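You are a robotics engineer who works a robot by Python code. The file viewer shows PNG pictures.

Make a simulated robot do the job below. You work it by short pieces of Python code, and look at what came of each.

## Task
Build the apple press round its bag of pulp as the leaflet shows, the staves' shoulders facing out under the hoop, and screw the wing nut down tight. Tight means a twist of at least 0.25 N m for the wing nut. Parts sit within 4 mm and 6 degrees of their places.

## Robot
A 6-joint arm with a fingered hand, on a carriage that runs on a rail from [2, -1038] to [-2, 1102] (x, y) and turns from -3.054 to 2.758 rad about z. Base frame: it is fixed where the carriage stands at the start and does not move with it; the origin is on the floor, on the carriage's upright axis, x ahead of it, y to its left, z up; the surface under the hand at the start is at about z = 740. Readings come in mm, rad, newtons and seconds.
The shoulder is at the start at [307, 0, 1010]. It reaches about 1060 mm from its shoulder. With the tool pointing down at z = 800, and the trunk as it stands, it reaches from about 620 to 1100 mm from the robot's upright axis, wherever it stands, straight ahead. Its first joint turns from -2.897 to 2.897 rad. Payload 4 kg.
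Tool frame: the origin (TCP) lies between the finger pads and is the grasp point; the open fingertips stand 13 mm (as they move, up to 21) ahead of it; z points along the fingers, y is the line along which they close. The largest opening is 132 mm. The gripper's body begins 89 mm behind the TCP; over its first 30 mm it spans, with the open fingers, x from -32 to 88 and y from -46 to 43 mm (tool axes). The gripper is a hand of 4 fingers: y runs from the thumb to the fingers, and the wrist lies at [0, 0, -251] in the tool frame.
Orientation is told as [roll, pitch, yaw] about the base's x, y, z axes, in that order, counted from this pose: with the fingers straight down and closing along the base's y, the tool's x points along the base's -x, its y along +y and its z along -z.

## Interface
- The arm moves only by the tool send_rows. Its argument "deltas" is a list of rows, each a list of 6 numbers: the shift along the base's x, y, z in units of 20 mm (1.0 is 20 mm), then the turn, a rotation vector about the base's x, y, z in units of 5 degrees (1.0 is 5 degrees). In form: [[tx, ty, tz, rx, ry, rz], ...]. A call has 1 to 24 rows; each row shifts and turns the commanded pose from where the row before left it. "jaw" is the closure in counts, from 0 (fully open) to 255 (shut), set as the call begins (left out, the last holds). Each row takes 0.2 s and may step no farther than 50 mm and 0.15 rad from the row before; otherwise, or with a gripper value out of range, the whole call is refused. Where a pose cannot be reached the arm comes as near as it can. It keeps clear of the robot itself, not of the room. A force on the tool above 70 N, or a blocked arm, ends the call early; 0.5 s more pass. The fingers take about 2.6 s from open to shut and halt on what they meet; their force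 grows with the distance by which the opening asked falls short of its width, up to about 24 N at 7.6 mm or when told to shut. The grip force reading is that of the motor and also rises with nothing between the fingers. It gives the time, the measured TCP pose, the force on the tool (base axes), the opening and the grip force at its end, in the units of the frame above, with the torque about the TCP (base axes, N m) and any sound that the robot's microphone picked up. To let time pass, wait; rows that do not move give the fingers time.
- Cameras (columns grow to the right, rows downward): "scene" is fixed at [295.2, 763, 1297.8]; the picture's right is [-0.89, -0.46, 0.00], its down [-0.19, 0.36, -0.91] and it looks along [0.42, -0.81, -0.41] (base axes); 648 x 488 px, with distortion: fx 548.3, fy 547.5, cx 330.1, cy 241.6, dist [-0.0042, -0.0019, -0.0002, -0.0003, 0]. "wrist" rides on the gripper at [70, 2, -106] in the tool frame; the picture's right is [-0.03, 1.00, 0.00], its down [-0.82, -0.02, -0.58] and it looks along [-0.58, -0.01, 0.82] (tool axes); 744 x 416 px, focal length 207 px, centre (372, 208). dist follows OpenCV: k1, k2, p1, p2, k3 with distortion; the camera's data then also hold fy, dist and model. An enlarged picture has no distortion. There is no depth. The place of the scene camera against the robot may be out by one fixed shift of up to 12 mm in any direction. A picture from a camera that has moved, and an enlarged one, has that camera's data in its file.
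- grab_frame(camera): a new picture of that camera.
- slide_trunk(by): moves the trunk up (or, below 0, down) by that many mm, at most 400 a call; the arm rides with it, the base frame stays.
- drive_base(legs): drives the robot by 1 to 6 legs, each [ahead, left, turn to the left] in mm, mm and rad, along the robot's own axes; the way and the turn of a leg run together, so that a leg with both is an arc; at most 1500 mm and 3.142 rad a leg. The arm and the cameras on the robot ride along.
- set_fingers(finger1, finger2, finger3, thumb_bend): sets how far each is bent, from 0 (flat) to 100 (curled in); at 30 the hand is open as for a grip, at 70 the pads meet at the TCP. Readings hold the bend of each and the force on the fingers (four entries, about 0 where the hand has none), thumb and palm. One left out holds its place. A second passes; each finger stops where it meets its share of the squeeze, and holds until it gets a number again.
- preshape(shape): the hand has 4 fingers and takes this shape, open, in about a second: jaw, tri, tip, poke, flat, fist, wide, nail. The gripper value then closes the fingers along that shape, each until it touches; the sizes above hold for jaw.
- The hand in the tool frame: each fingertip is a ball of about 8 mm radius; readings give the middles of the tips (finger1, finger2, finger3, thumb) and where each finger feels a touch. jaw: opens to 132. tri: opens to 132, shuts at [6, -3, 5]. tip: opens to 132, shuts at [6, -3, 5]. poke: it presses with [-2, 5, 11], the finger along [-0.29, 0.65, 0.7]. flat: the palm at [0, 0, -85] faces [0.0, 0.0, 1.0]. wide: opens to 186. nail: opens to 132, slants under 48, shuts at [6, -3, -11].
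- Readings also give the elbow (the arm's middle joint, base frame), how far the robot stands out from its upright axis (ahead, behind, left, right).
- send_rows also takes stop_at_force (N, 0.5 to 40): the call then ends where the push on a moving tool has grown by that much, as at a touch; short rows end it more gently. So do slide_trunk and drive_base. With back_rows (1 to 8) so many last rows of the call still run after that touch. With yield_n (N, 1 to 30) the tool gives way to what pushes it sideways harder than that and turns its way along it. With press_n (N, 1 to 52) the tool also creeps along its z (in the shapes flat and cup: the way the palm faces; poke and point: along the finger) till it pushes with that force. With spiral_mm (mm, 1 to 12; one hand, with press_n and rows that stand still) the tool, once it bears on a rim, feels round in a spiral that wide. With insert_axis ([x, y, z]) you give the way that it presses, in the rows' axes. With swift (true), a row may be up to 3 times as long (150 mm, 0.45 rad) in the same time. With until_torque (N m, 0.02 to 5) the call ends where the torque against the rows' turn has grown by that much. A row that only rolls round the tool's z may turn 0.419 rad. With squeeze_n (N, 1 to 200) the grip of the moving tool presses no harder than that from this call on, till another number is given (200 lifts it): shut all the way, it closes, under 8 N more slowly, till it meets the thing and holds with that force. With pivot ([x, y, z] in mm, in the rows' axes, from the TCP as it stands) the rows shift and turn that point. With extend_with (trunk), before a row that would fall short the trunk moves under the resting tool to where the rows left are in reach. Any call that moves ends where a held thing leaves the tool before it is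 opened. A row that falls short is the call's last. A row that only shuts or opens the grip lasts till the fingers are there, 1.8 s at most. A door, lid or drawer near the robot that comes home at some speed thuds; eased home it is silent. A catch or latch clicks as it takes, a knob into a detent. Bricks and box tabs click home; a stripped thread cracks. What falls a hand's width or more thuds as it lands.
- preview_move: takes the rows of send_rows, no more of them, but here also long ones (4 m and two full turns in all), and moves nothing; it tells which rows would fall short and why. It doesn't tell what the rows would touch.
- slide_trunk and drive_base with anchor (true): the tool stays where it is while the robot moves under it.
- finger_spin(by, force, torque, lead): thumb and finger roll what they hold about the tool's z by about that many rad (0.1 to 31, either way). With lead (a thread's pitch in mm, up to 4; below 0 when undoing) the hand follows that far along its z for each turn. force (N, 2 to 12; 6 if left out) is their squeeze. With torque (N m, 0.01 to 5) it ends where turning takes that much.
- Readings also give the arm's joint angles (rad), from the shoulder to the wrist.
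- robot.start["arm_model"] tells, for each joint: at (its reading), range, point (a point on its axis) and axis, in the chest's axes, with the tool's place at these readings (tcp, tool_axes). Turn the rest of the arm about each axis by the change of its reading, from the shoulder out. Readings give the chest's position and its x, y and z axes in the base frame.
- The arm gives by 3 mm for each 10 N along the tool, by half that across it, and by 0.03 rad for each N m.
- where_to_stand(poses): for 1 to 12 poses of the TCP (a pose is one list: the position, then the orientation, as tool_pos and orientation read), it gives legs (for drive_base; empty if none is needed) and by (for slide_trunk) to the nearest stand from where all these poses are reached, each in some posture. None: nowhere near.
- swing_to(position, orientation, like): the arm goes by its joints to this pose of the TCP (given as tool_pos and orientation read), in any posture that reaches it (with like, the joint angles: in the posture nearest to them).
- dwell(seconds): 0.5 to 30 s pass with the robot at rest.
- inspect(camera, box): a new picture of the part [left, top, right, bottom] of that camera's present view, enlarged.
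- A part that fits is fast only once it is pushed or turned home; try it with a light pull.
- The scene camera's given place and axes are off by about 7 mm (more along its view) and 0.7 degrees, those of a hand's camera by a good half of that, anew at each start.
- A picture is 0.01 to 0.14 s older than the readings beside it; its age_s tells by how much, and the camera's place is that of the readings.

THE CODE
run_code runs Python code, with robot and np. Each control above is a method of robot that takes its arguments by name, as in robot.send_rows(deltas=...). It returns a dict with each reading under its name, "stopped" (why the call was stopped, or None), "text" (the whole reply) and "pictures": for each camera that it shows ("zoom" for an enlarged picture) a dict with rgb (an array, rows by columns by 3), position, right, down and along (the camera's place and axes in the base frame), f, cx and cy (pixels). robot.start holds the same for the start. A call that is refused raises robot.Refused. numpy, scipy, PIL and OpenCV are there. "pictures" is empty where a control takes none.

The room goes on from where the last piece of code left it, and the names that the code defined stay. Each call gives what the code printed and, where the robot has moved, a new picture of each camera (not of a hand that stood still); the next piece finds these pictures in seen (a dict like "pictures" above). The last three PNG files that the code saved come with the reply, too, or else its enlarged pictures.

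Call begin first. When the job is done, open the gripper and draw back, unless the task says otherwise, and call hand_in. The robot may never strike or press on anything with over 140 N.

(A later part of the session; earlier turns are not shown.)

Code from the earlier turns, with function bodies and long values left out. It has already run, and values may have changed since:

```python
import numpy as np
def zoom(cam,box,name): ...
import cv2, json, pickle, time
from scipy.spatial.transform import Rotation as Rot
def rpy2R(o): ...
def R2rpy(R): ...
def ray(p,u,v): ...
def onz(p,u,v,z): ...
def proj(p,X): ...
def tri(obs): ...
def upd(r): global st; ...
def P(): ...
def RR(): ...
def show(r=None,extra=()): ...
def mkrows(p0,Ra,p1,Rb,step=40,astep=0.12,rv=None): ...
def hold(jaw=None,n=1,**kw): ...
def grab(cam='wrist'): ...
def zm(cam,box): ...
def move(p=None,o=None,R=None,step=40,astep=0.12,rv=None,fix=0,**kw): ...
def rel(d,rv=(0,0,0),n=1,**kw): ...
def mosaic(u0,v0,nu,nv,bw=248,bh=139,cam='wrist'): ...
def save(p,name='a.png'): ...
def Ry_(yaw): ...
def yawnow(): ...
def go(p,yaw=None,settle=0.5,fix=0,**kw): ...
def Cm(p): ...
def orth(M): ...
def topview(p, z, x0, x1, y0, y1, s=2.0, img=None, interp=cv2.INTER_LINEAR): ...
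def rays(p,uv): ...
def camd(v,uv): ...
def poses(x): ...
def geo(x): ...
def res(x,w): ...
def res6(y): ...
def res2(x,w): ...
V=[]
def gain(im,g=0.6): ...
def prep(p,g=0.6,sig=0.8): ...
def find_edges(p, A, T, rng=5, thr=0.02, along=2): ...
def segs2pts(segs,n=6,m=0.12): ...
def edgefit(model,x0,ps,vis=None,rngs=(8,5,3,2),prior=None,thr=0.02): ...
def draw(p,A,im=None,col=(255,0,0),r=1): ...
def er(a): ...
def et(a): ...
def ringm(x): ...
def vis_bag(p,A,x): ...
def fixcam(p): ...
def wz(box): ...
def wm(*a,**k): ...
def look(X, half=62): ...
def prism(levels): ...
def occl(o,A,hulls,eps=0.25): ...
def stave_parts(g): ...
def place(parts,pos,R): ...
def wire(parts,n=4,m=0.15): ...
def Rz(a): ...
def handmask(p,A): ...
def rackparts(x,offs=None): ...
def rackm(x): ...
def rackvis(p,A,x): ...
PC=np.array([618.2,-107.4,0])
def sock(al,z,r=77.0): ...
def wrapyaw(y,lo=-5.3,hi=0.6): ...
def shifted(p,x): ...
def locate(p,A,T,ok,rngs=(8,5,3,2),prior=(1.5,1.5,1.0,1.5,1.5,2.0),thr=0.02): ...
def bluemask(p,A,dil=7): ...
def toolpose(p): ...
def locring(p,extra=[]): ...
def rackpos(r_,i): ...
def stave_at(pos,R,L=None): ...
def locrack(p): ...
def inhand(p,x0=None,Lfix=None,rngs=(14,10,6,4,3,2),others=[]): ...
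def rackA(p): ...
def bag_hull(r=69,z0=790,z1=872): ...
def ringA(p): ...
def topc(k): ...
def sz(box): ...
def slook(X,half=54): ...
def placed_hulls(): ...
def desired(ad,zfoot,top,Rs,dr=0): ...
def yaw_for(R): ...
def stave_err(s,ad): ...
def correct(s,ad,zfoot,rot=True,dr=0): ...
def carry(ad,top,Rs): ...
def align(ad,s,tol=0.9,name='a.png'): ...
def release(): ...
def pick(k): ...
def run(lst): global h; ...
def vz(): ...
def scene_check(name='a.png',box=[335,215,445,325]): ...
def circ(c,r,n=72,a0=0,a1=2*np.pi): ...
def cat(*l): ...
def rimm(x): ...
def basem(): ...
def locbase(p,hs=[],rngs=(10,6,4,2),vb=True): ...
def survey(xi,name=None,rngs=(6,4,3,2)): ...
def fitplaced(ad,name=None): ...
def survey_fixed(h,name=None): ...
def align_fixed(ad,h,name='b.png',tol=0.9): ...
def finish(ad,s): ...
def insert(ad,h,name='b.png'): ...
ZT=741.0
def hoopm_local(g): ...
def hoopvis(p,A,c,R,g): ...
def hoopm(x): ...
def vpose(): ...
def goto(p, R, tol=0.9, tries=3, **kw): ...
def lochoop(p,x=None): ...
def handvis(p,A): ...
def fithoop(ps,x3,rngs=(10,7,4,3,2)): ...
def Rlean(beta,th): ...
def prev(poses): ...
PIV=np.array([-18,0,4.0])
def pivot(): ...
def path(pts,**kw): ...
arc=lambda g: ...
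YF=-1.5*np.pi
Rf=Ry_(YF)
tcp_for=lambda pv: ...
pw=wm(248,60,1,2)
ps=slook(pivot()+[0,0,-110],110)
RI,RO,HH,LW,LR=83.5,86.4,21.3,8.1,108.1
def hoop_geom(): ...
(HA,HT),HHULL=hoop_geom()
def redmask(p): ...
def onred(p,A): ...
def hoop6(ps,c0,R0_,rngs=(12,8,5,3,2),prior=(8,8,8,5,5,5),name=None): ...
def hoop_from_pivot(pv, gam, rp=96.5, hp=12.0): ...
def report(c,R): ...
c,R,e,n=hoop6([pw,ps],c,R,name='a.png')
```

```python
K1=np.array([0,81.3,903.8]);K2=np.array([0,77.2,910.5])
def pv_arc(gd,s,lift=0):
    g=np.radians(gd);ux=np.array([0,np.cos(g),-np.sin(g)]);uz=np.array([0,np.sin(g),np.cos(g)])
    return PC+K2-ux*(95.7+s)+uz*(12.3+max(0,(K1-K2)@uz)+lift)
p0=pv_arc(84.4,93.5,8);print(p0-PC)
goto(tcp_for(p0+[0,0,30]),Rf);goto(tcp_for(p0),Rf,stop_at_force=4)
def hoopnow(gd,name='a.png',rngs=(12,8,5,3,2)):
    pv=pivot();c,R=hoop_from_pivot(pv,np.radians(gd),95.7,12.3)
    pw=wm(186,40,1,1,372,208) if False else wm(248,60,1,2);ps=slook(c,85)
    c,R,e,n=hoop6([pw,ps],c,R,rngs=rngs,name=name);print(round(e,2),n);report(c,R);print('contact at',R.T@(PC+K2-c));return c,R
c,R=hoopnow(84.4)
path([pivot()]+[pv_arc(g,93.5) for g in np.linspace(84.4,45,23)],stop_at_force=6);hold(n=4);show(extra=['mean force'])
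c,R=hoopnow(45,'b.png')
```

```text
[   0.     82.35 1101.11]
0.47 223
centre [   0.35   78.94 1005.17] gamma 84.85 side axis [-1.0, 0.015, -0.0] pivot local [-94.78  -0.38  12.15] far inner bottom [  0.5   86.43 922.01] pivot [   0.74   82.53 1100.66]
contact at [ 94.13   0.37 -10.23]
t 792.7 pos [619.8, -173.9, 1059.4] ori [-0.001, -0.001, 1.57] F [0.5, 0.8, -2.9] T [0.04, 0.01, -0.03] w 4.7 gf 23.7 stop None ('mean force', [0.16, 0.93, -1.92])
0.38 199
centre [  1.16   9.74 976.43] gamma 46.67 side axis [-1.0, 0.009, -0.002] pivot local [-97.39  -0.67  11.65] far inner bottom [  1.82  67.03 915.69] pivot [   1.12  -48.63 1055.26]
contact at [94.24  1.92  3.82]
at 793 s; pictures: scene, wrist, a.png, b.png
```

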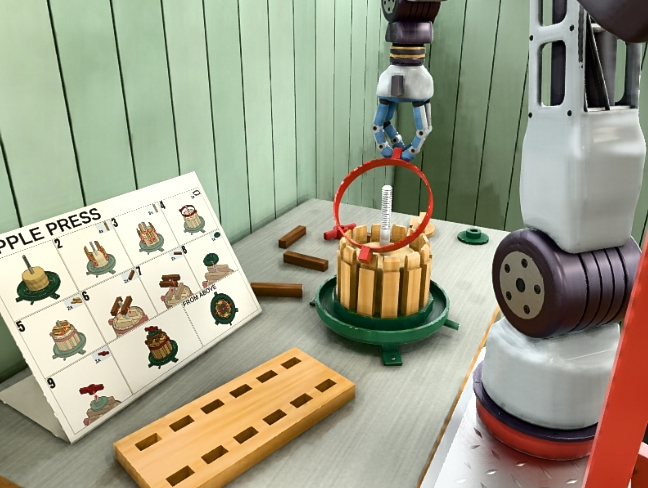

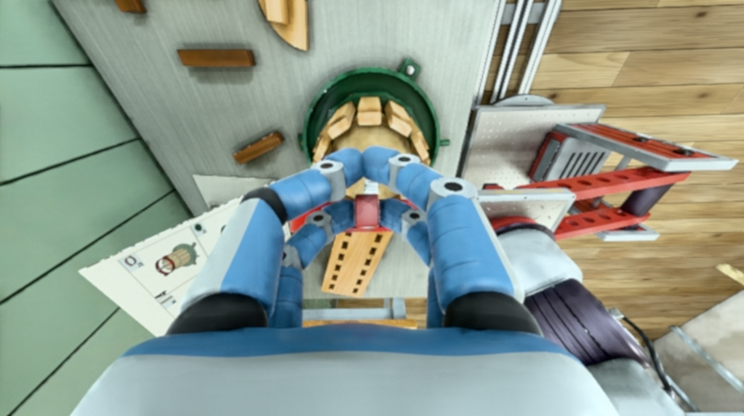

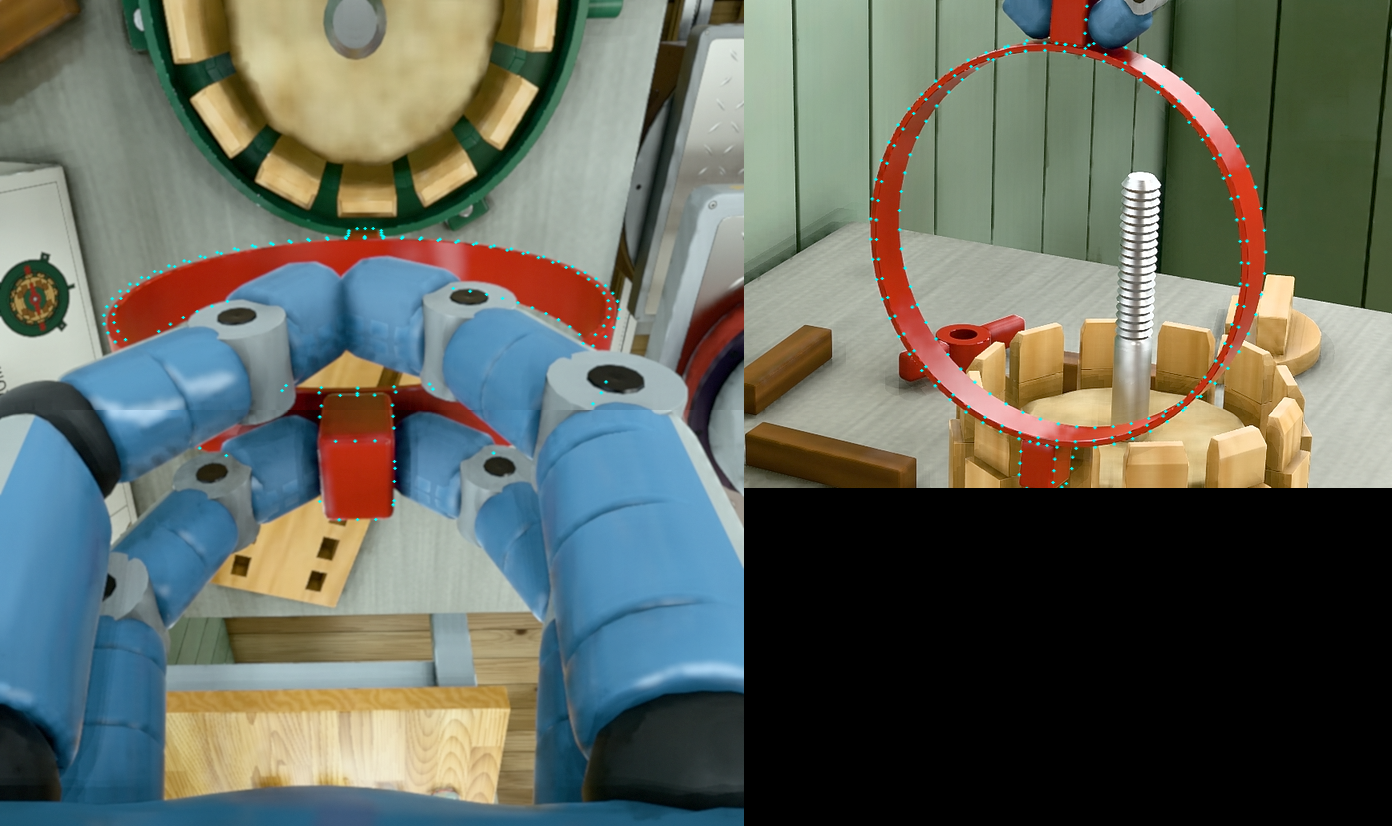

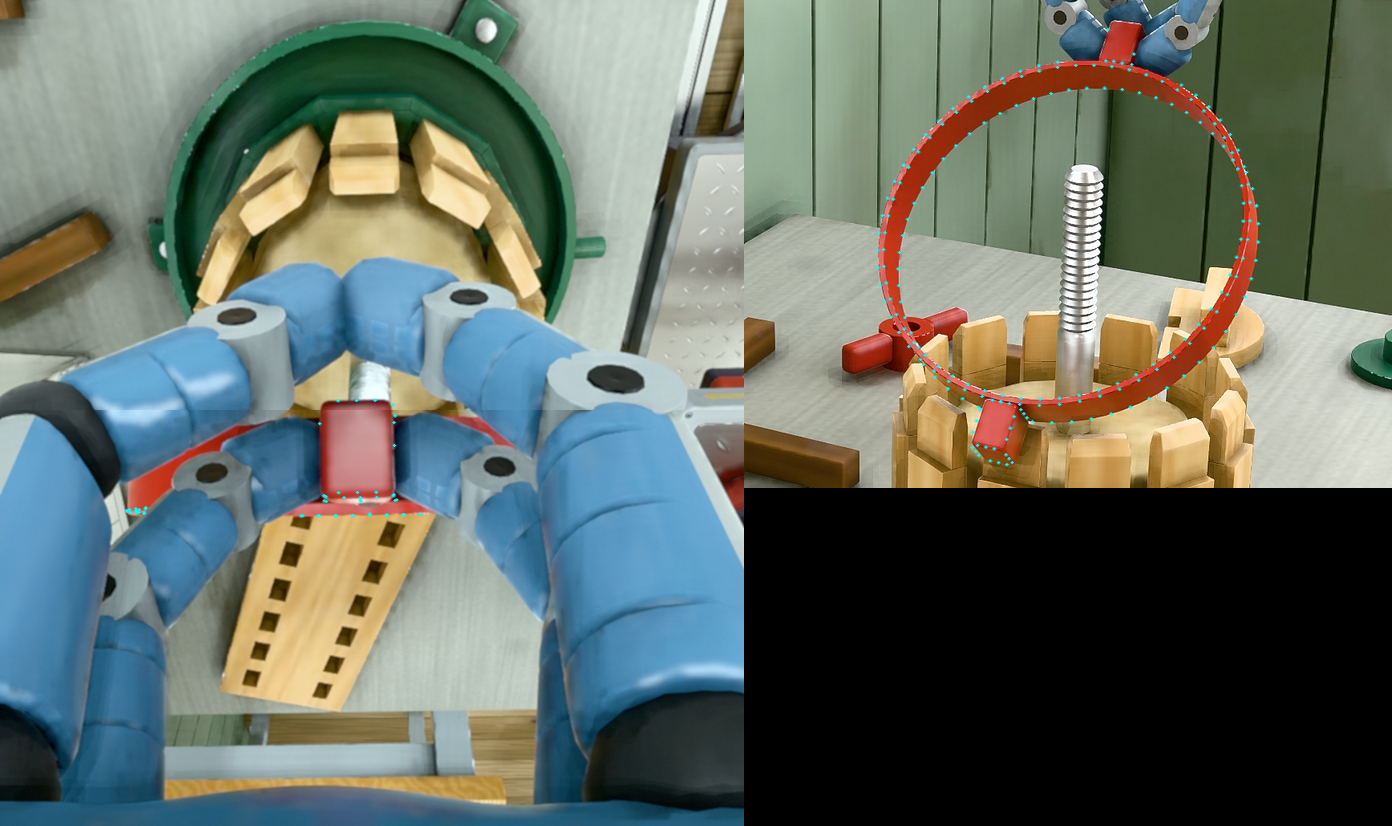

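```python
gs=np.linspace(45,4,23);ss=np.linspace(93.5,91,23)
path([pivot()]+[pv_arc(g,s_) for g,s_ in zip(gs,ss)],stop_at_force=6);hold(n=4);show(extra=['mean force'])
def hoopnow(gd,name='a.png',rngs=(12,8,5,3,2)):
    pv=pivot();c,R=hoop_from_pivot(pv,np.radians(gd),95.7,12.3)
    pw=wm(248,60,1,2);ps=slook(PC+[0,0,905],70)
    c,R,e,n=hoop6([pw,ps],c,R,rngs=rngs,name=name);print(round(e,2),n);report(c,R);print('contact at',R.T@(PC+K2-c));return c,R
c,R=hoopnow(4,'b.png')
```

```text
t 800.3 pos [617.5, -234.4, 939.2] ori [-0.001, -0.001, 1.57] F [0.5, -0.1, -1.8] T [0.04, 0.02, -0.01] w 4.7 gf 23.7 stop None ('mean force', [-0.2, -0.16, -1.07])
0.32 170
centre [  0.62 -13.45 917.04] gamma 4.02 side axis [-1.0, 0.012, -0.002] pivot local [-96.86   0.11  10.95] far inner bottom [  1.64  69.83 911.18] pivot [  -0.71 -109.3   934.75]
contact at [90.88  1.73 -0.16]
at 800 s; pictures: scene, wrist, b.png
```

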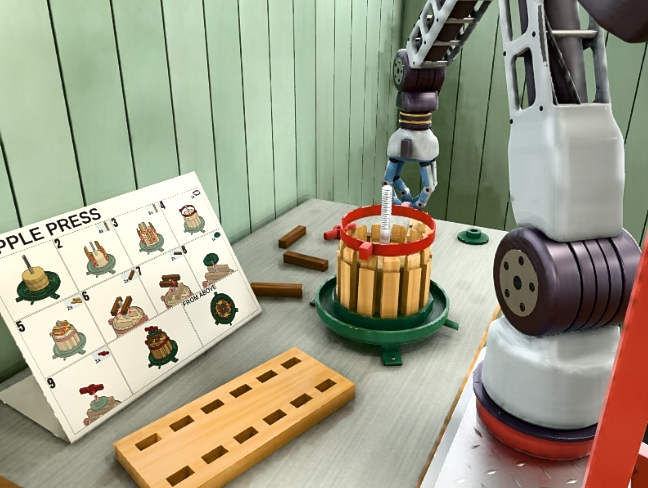

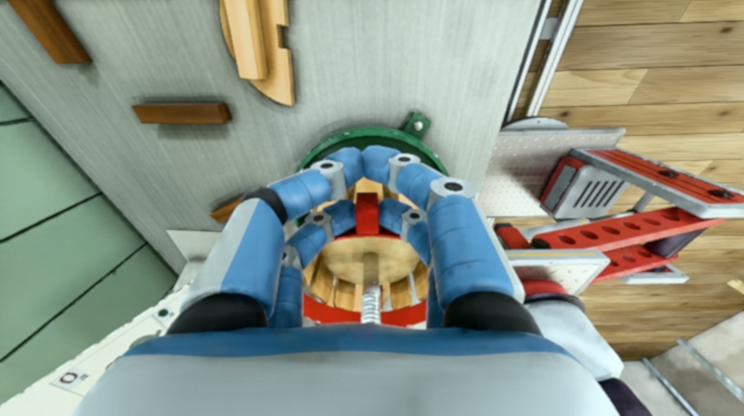

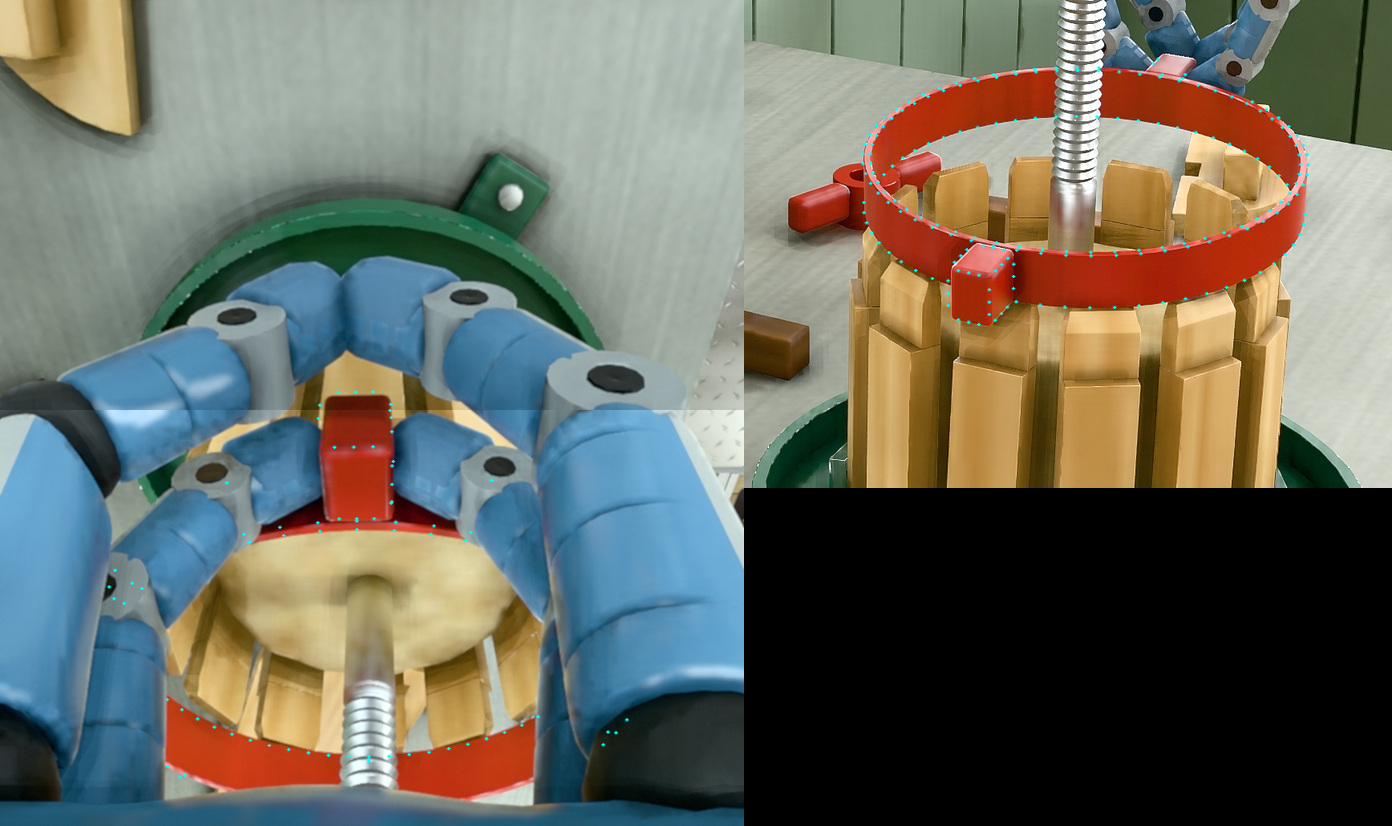

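```python
rel([0,0,-7],n=4,stop_at_force=5)
r=rel([-0.3,14,0],n=14,stop_at_force=5);show();hold(n=4);show(extra=['mean force'])
c,R=hoopnow(5,'b.png',rngs=(25,16,10,6,3,2))
```

```text
t 804.5 pos [616.2, -219.7, 933.1] ori [-0.003, -0.001, 1.57] F [0.0, 0.5, -2.2] T [-0.02, 0.07, 0.01] w 4.7 gf 23.7 stop None
t 805.4 pos [616.3, -220.0, 933.1] ori [-0.001, 0.001, 1.571] F [0.2, 0.7, -1.2] T [-0.01, -0.01, -0.04] w 4.7 gf 23.9 stop None ('mean force', [0.27, 0.22, -1.89])
0.51 98
centre [ -2.89   3.73 906.83] gamma 5.28 side axis [-1.0, -0.009, -0.01] pivot local [-99.78  -0.61  13.29] far inner bottom [ -3.57  86.88 899.15] pivot [ -1.6  -94.4  929.25]
contact at [72.79 -3.59 10.37]
at 805 s; pictures: scene, wrist, b.png
```

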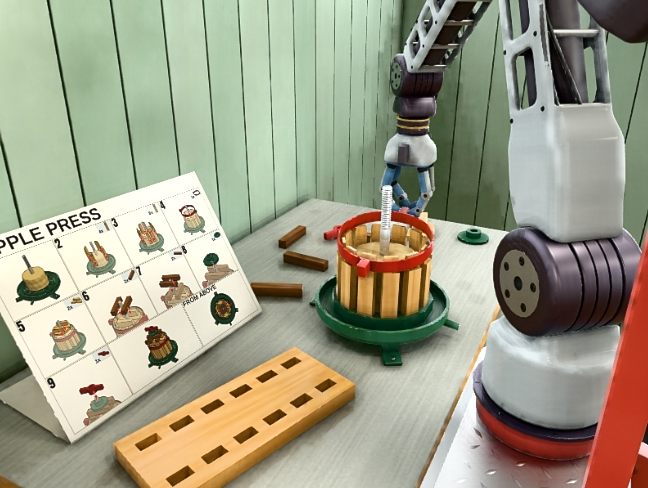

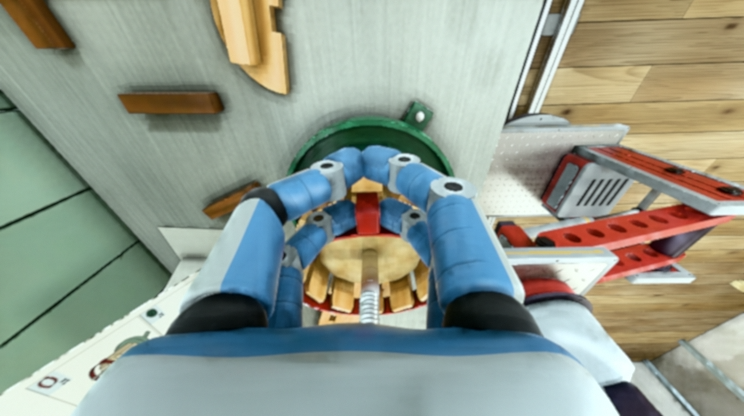

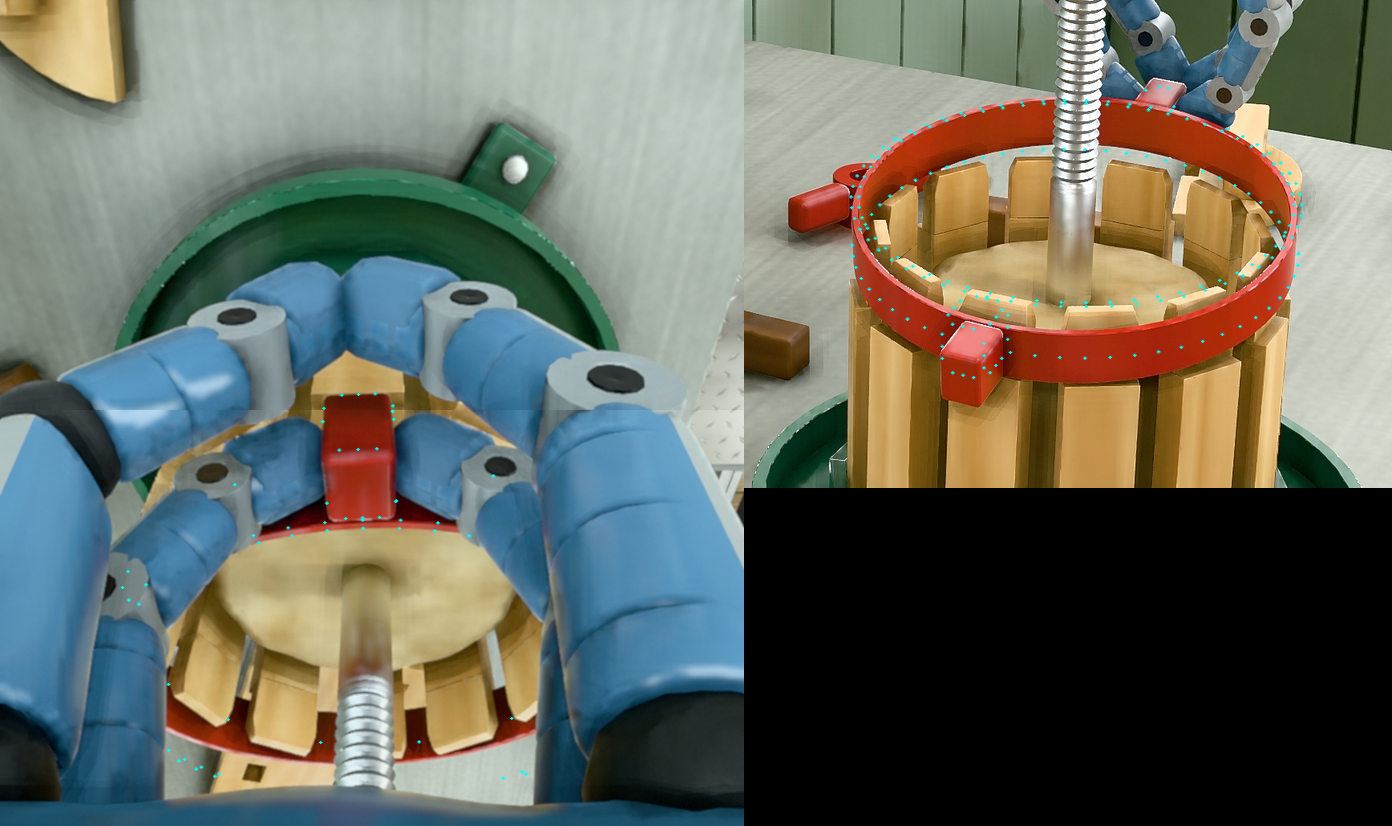

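```python
c,R=hoopnow(10,'a.png')
pv=pivot()
path([pv,PC+[0,-94.3,925]]+[PC+[0,-96.5+2.2*(z-897)**2/28**2,z] for z in np.linspace(923,895,15)],stop_at_force=7);hold(n=4);show(extra=['mean force'])
c,R=hoopnow(0,'b.png')
```

```text
0.4 192
centre [ -0.36  -1.84 900.35] gamma 9.7 side axis [-0.999, -0.005, -0.032] pivot local [-96.11   0.74  12.93] far inner bottom [ -0.29  80.47 886.28] pivot [ -1.6  -94.4  929.25]
contact at [76.2  -1.06 23.3 ]
STOP stopped in row 16: the force on the tool changed by as much as was asked; the commanded pose now lies on the row's line, as far along as the tool got
t 810.8 pos [620.1, -221.3, 901.1] ori [-0.001, -0.005, 1.571] F [-0.3, -0.3, 3.0] T [0.13, 0.03, -0.01] w 5.1 gf 24.4 stop None ('mean force', [-0.28, -0.1, 1.34])
0.46 137
centre [  0.38   0.16 885.5 ] gamma -0.12 side axis [-1.0, -0.009, -0.002] pivot local [-96.21  -0.32  12.12] far inner bottom [ -0.38  83.65 885.67] pivot [  1.53 -96.07 897.43]
contact at [77.09 -0.37 24.84]
at 811 s; pictures: scene, wrist, a.png, b.png
```

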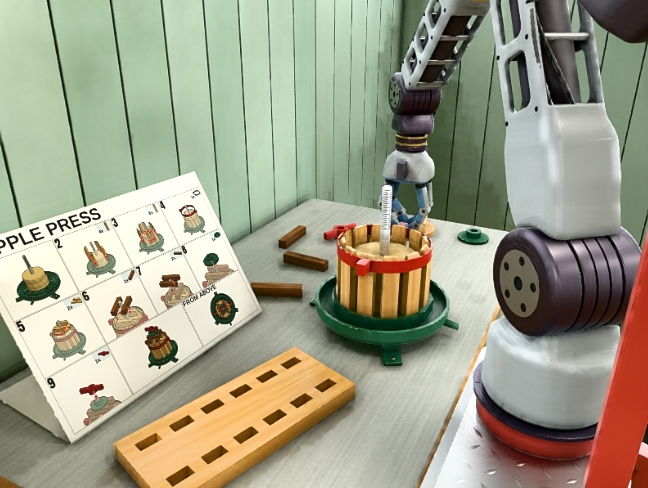

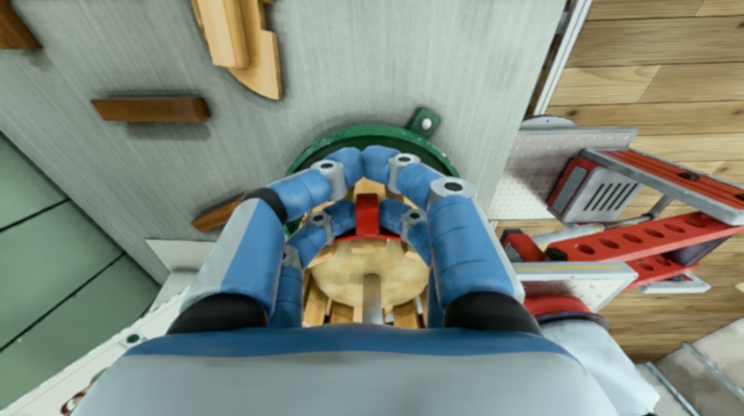

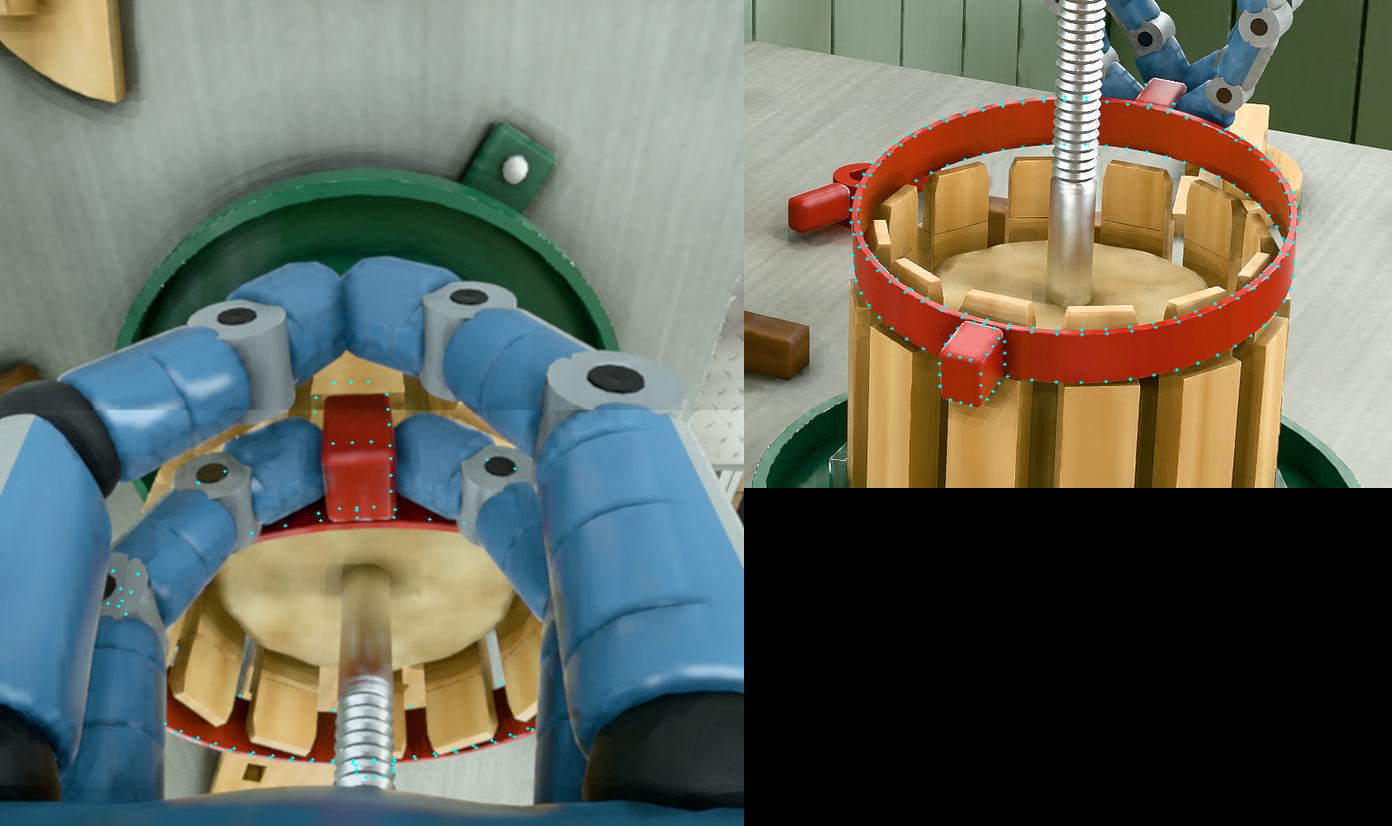

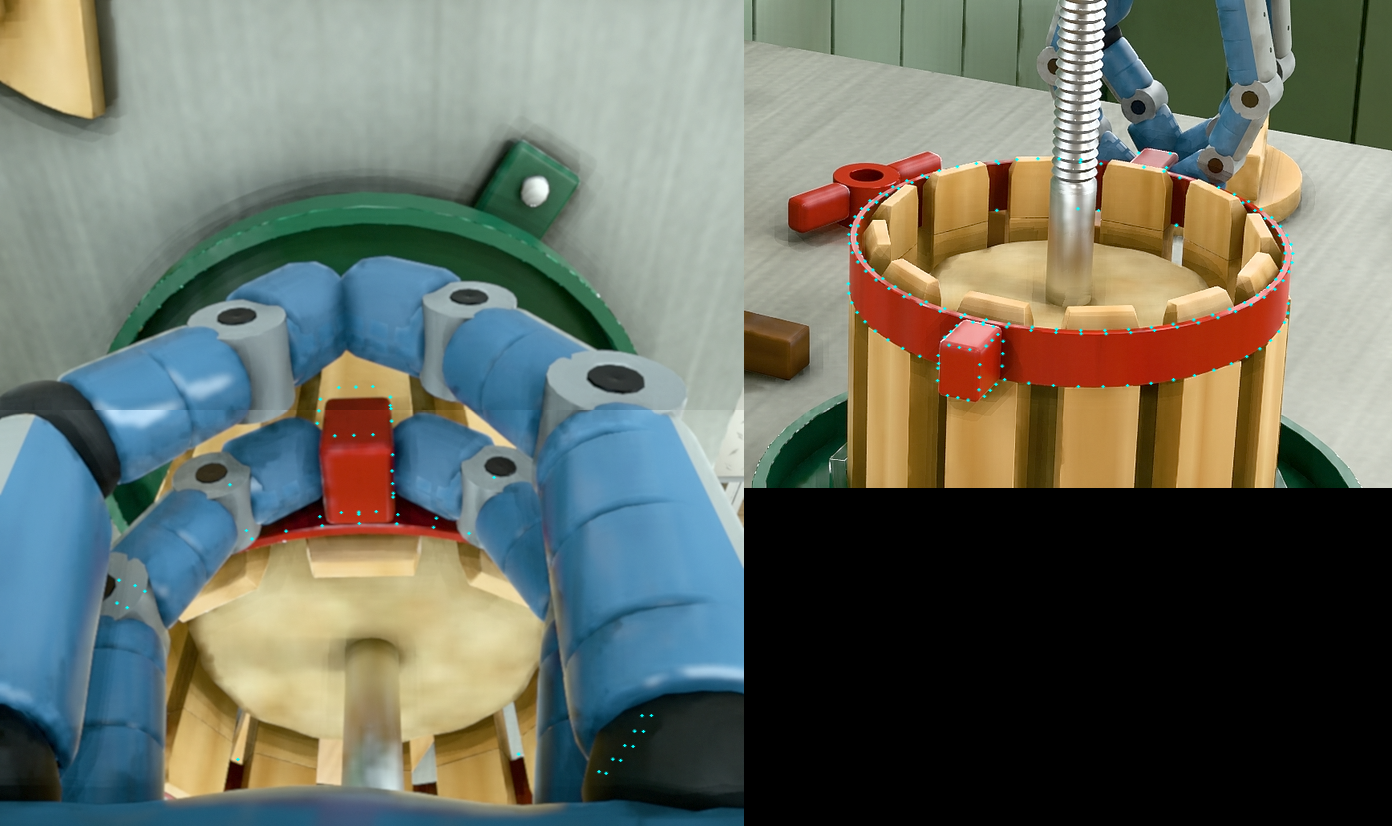

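```python
hold(190);hold(n=2);show(extra=['fingertips'])
r=rel([0,-6,40],n=6,stop_at_force=4);show()
rel([0,-20,130],n=5)
go([700,-200,1080],-3.14,settle=0)
hold(0)
r=upd(robot.drive_base(legs=[[0,-135,0]]));show(extra=['robot x, y, heading'])
PV=[]
for p_,yw in (([720,-350,930],-3.14),([700,-480,900],-1.57),([720,-500,900],0),([850,-430,900],0),([840,-250,930],0)):
    go(p_,yw);show();PV.append(wm(126,0,2,2))
tv=[topview(p,755,480,1020,-660,-60,1.4) for p in PV]
save(np.hstack([tv[2],tv[4]]),'a.png');save(PV[2],'b.png');save(PV[3],'c.png')
```

```text
t 812.4 pos [618.4, -221.5, 900.0] ori [-0.001, -0.002, 1.572] F [0.9, -0.3, 0.4] T [0.0, 0.01, -0.02] w 33.4 gf 0.1 stop None ('fingertips', [[18.0, 24.6, 5.2], [-18.0, 25.7, 5.7], [-17.7, -25.5, 5.4], [18.6, -25.2, 5.1]])
t 814.5 pos [618.5, -227.8, 941.3] ori [-0.001, -0.003, 1.572] F [-0.5, 0.1, 0.1] T [0.01, 0.0, -0.01] w 33.4 gf 0.1 stop None
t 822.2 pos [700.4, -335.6, 1077.7] ori [0.002, -0.002, 3.139] F [0.3, 0.4, 0.3] T [-0.03, 0.0, -0.03] w 131.7 gf 0.1 stop None ('robot x, y, heading', [-0.6, -8.0, -0.008])
t 824.0 pos [717.7, -352.7, 931.6] ori [0.002, -0.002, 3.139] F [0.2, 0.4, 0.3] T [0.0, -0.04, -0.01] w 131.7 gf 0.0 stop None
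t 827.6 pos [702.5, -476.3, 901.0] ori [0.002, 0.003, -1.567] F [-0.1, -0.1, -0.2] T [0.0, 0.0, 0.02] w 131.7 gf 0.1 stop None
t 831.0 pos [720.1, -500.5, 898.4] ori [0.007, -0.001, 0.001] F [-0.5, -0.6, 0.0] T [-0.03, 0.04, 0.0] w 131.7 gf 0.0 stop None
t 833.0 pos [850.4, -432.5, 901.5] ori [-0.005, 0.001, 0.001] F [0.3, -0.3, -0.2] T [0.01, 0.0, -0.01] w 131.7 gf 0.1 stop None
t 835.1 pos [838.6, -246.5, 930.1] ori [-0.006, 0.004, 0.0] F [-0.8, -0.5, -0.2] T [0.04, 0.01, 0.01] w 131.7 gf 0.1 stop None
at 835 s; pictures: scene, wrist, a.png, b.png, c.png
```

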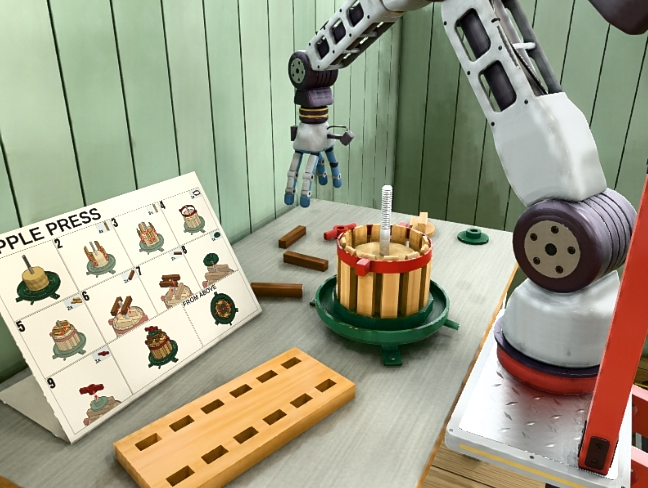

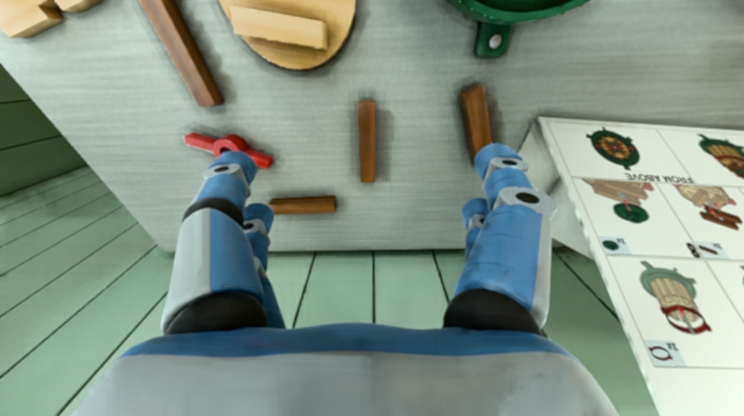

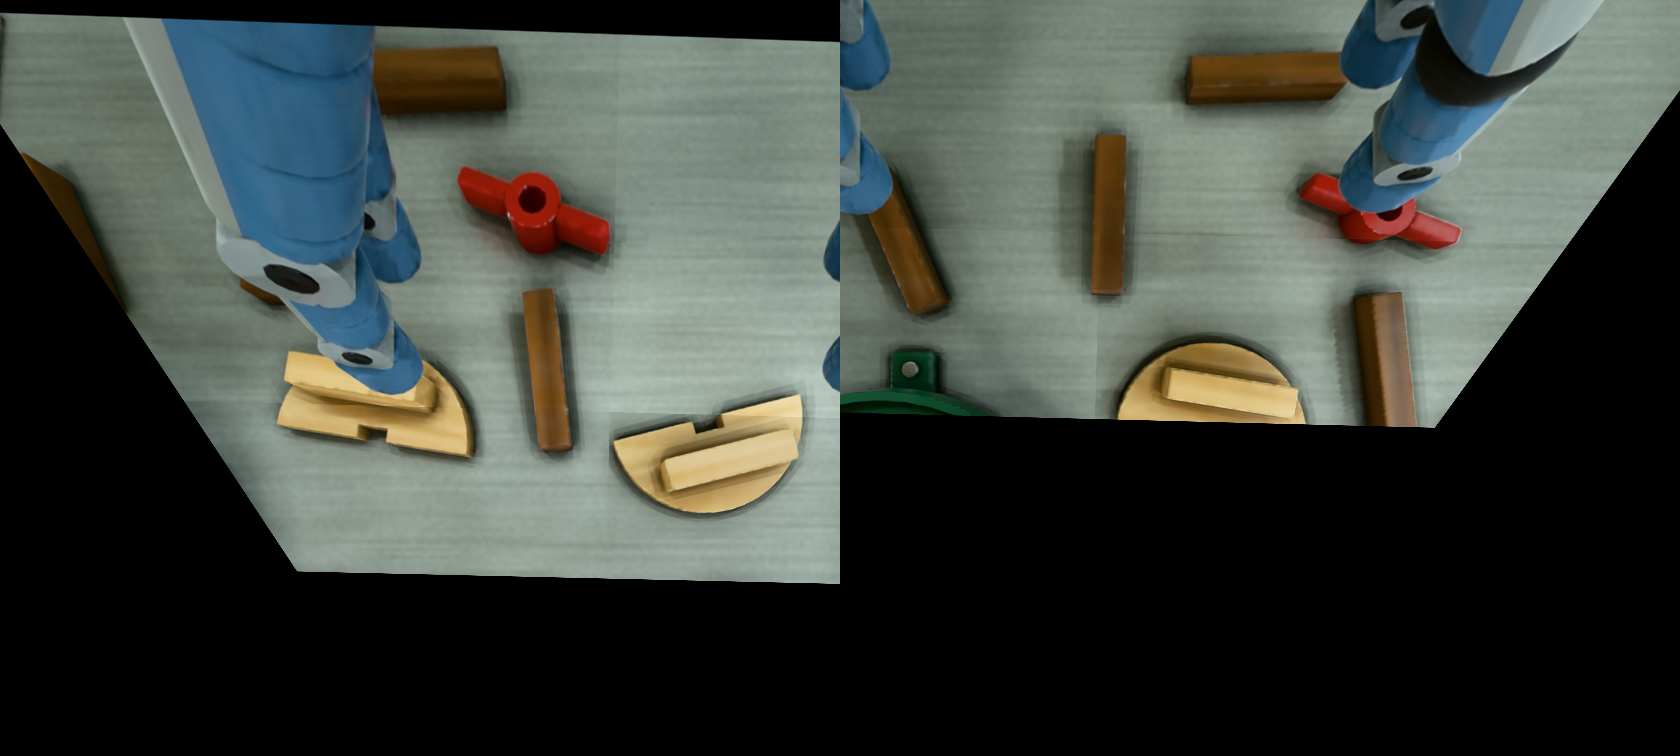

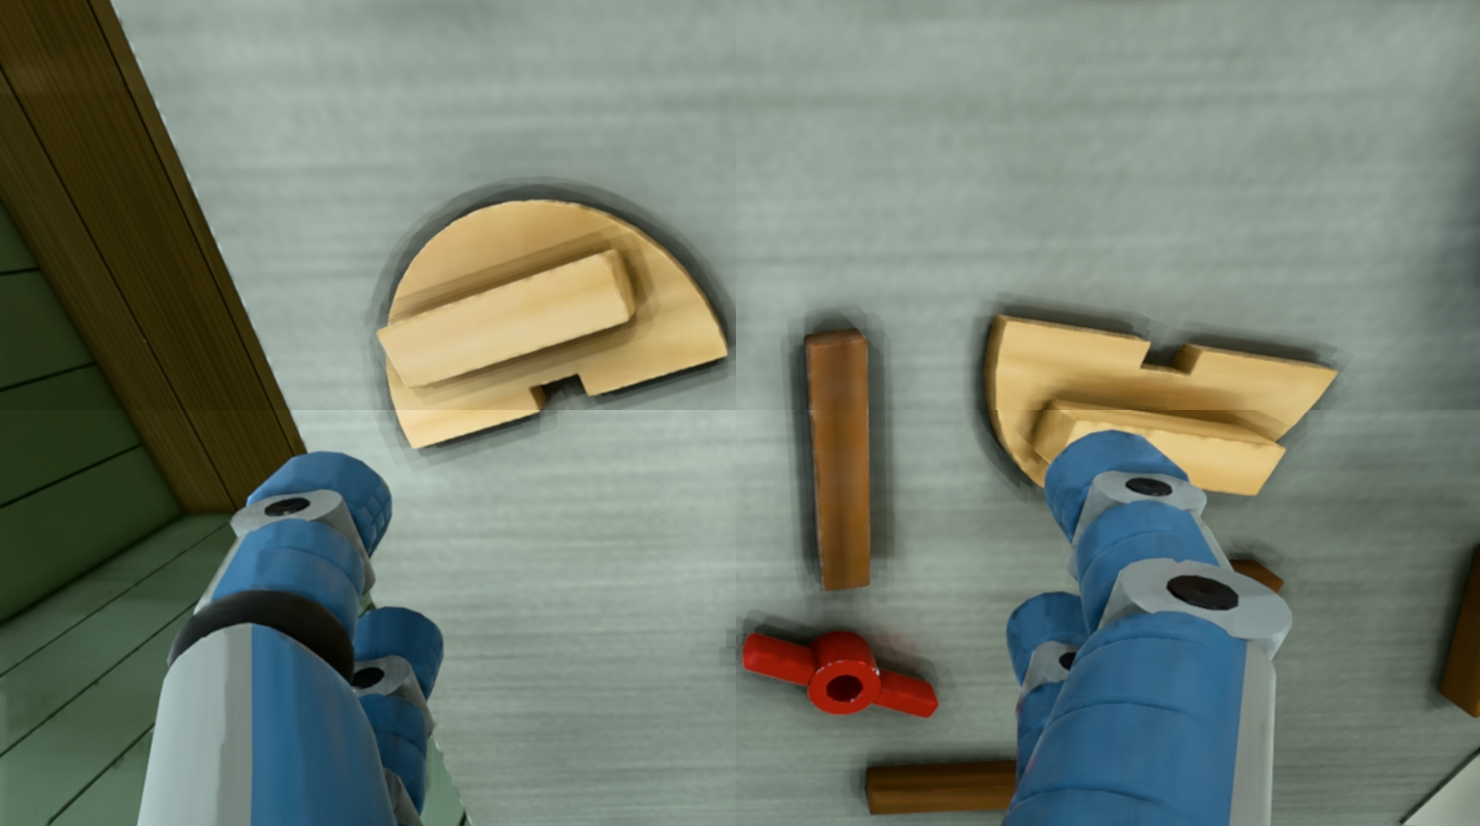

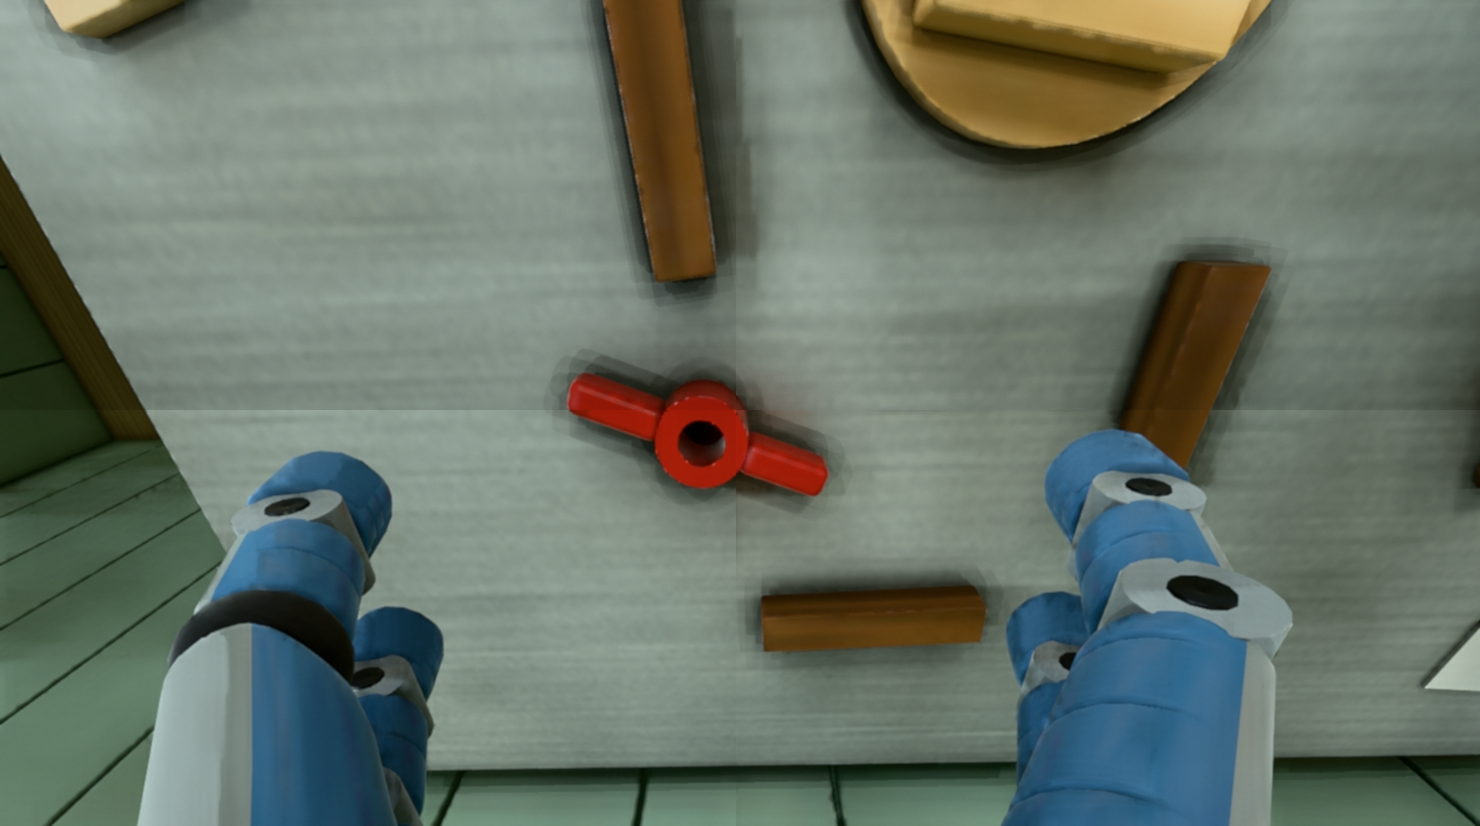

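```python
for a,b in (((413,448),(420,423)),((727,353),(643,356)),((378,331),(396,341)),((606,251),(553,285)),((628,320),(571,330)),((407,387),(421,379)),((806,345),(699,350)),((865,340),(739,345)),((869,586),(759,530)),((824,590),(724,532))):
    print(tri([(PV[2],*a),(V[12],*b)]))
def box(x0,x1,y0,y1,z0,z1):
    Vv,E=prism([(z0,x0,x1,(y1-y0)/2),(z1,x0,x1,(y1-y0)/2)]);Vv[:,1]+=(y0+y1)/2;return Vv,E
def board_geom(g):
    Rb,gap,tb,nw,nd,h0,h1,hl,zh=g
    a0=np.arcsin(gap/Rb);hw=Rb*np.cos(a0);l=[];hulls=[]
    for z in(0,tb):
        l.append(circ([0,0,z],Rb,24,-np.pi/2+0.1,np.pi/2))
        pts=[(gap,-hw),(gap,-nw),(nd,-nw),(nd,nw),(gap,nw),(gap,hw)]
        l.append(segs2pts([(np.r_[pts[i],z],np.r_[pts[i+1],z]) for i in range(5)],5,0.2))
    hb=box(h0,h1,-hl,hl,tb,zh);l.append(wire([hb],6,0.15));hulls.append(hb[0])
    a=np.linspace(-np.pi/2+a0,np.pi/2-a0,41);arcp=np.c_[Rb*np.cos(a),Rb*np.sin(a)]
    ex=lambda P2:np.array([[x,y,z] for x,y in P2 for z in(0,tb)])
    hulls.append(ex(list(arcp[arcp[:,1]>=nw])+[(gap,nw),(np.sqrt(Rb**2-nw**2),nw)]))
    hulls.append(ex(list(arcp[arcp[:,1]<=-nw])+[(gap,-nw),(np.sqrt(Rb**2-nw**2),-nw)]))
    hulls.append(ex(list(arcp[arcp[:,0]>=nd])))
    return cat(*l),hulls
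def block_geom(g):
    L,W,H=g;b=box(-W/2,W/2,-L/2,L/2,0,H);return wire([b],7,0.12),[b[0]]
static=[]
def objvis(p,A,hs,hand=True):
    ok=~occl(p['position'],A,hs+static,eps=0.2)&bluemask(p,A,5)
    if p['position'][1]<600: ok&=handvis(p,A)
    return ok
def fit_geom(geom,poses,g0,ps,gprior,rngs=(10,7,4,3,2),z=ZT):
    k=len(poses)
    def build(x):
        (A,T),hs=geom(x[3*k:]);AA=[];TT=[];HS=[]
        for i in range(k):
            R=Rz(x[3*i+2]);c=np.array([x[3*i],x[3*i+1],z]);AA.append(A@R.T+c);TT.append(T@R.T);HS+=[h_@R.T+c for h_ in hs]
        return np.concatenate(AA),np.concatenate(TT),HS
    vis=lambda p,A,x:objvis(p,A,build(x)[2])&(A[:,2]>z+1)
    x,e,n=edgefit(lambda x:build(x)[:2],np.r_[np.ravel(poses),g0],ps,vis,rngs=rngs,prior=[6,6,.1]*k+list(gprior),thr=0.012)
    A=build(x)[0]
    return x[:3*k].reshape(k,3),x[3*k:],e,n,lambda p:draw(p,A[vis(p,A,x)],col=(0,0,255))
def pose_from(a,b,side):
    a=np.array(a);b=np.array(b);t=(b-a)[:2];ang=np.arctan2(t[1],t[0])+side*np.pi/2;m=(a+b)/2;return [m[0],m[1],ang]
b2=pose_from(onz(PV[2],413,448,753),onz(PV[2],727,353,753),1);b1=pose_from(onz(PV[2],1000,321,753),onz(PV[2],1337,372,753),-1);print(b1,b2)
BP,GB,e,n,dr=fit_geom(board_geom,[b1,b2],[69,0.5,12,10,10,22,42,45,38],PV[:3]+[PV[4]]+[V[11],V[12],V[13]],[3,0.3,3,3,3,4,4,5,6],rngs=(14,10,7,4,3,2));print(BP,GB,e,n)
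save(dr(PV[2])[150:550,330:1400],'a.png')
```

```text
(array([ 742.63, -637.59,  742.45]), [0.18753527850508692, 0.1875352785051369])
(array([ 704.88, -498.03,  756.69]), [0.712538942716593, 0.7125389427166462])
(array([ 691.66, -622.16,  769.39]), [0.8640082544836646, 0.8640082544836674])
(array([ 668.92, -537.17,  768.37]), [0.2940945162373644, 0.2940945162372661])
(array([ 691.07, -533.8 ,  760.53]), [0.014870806086615127, 0.014870806086412289])
(array([ 706.74, -608.21,  786.45]), [1.0018042882987954, 1.0018042882989866])
(array([ 703.13, -467.65,  754.69]), [0.6293070772077428, 0.6293070772077081])
(array([ 700.8 , -445.91,  758.52]), [0.2648583820019266, 0.26485838200186745])
(array([ 806.4 , -435.63,  765.57]), [0.8547745126724579, 0.8547745126724353])
(array([ 804.78, -457.28,  770.5 ]), [0.8136563748469894, 0.8136563748469655])
[np.float64(707.2777430715325), np.float64(-324.9616201101256), np.float64(-0.15783463628145644)] [np.float64(721.9872288411516), np.float64(-564.9112819320237), np.float64(3.3914203284085898)]
[[ 706.11 -324.89   -0.16]
 [ 723.22 -565.16    3.39]] [68.75  0.49 14.1  10.38 10.03 25.97 45.69 41.77 42.55] 0.3763532903428517 628
at 835 s; pictures: a.png
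```

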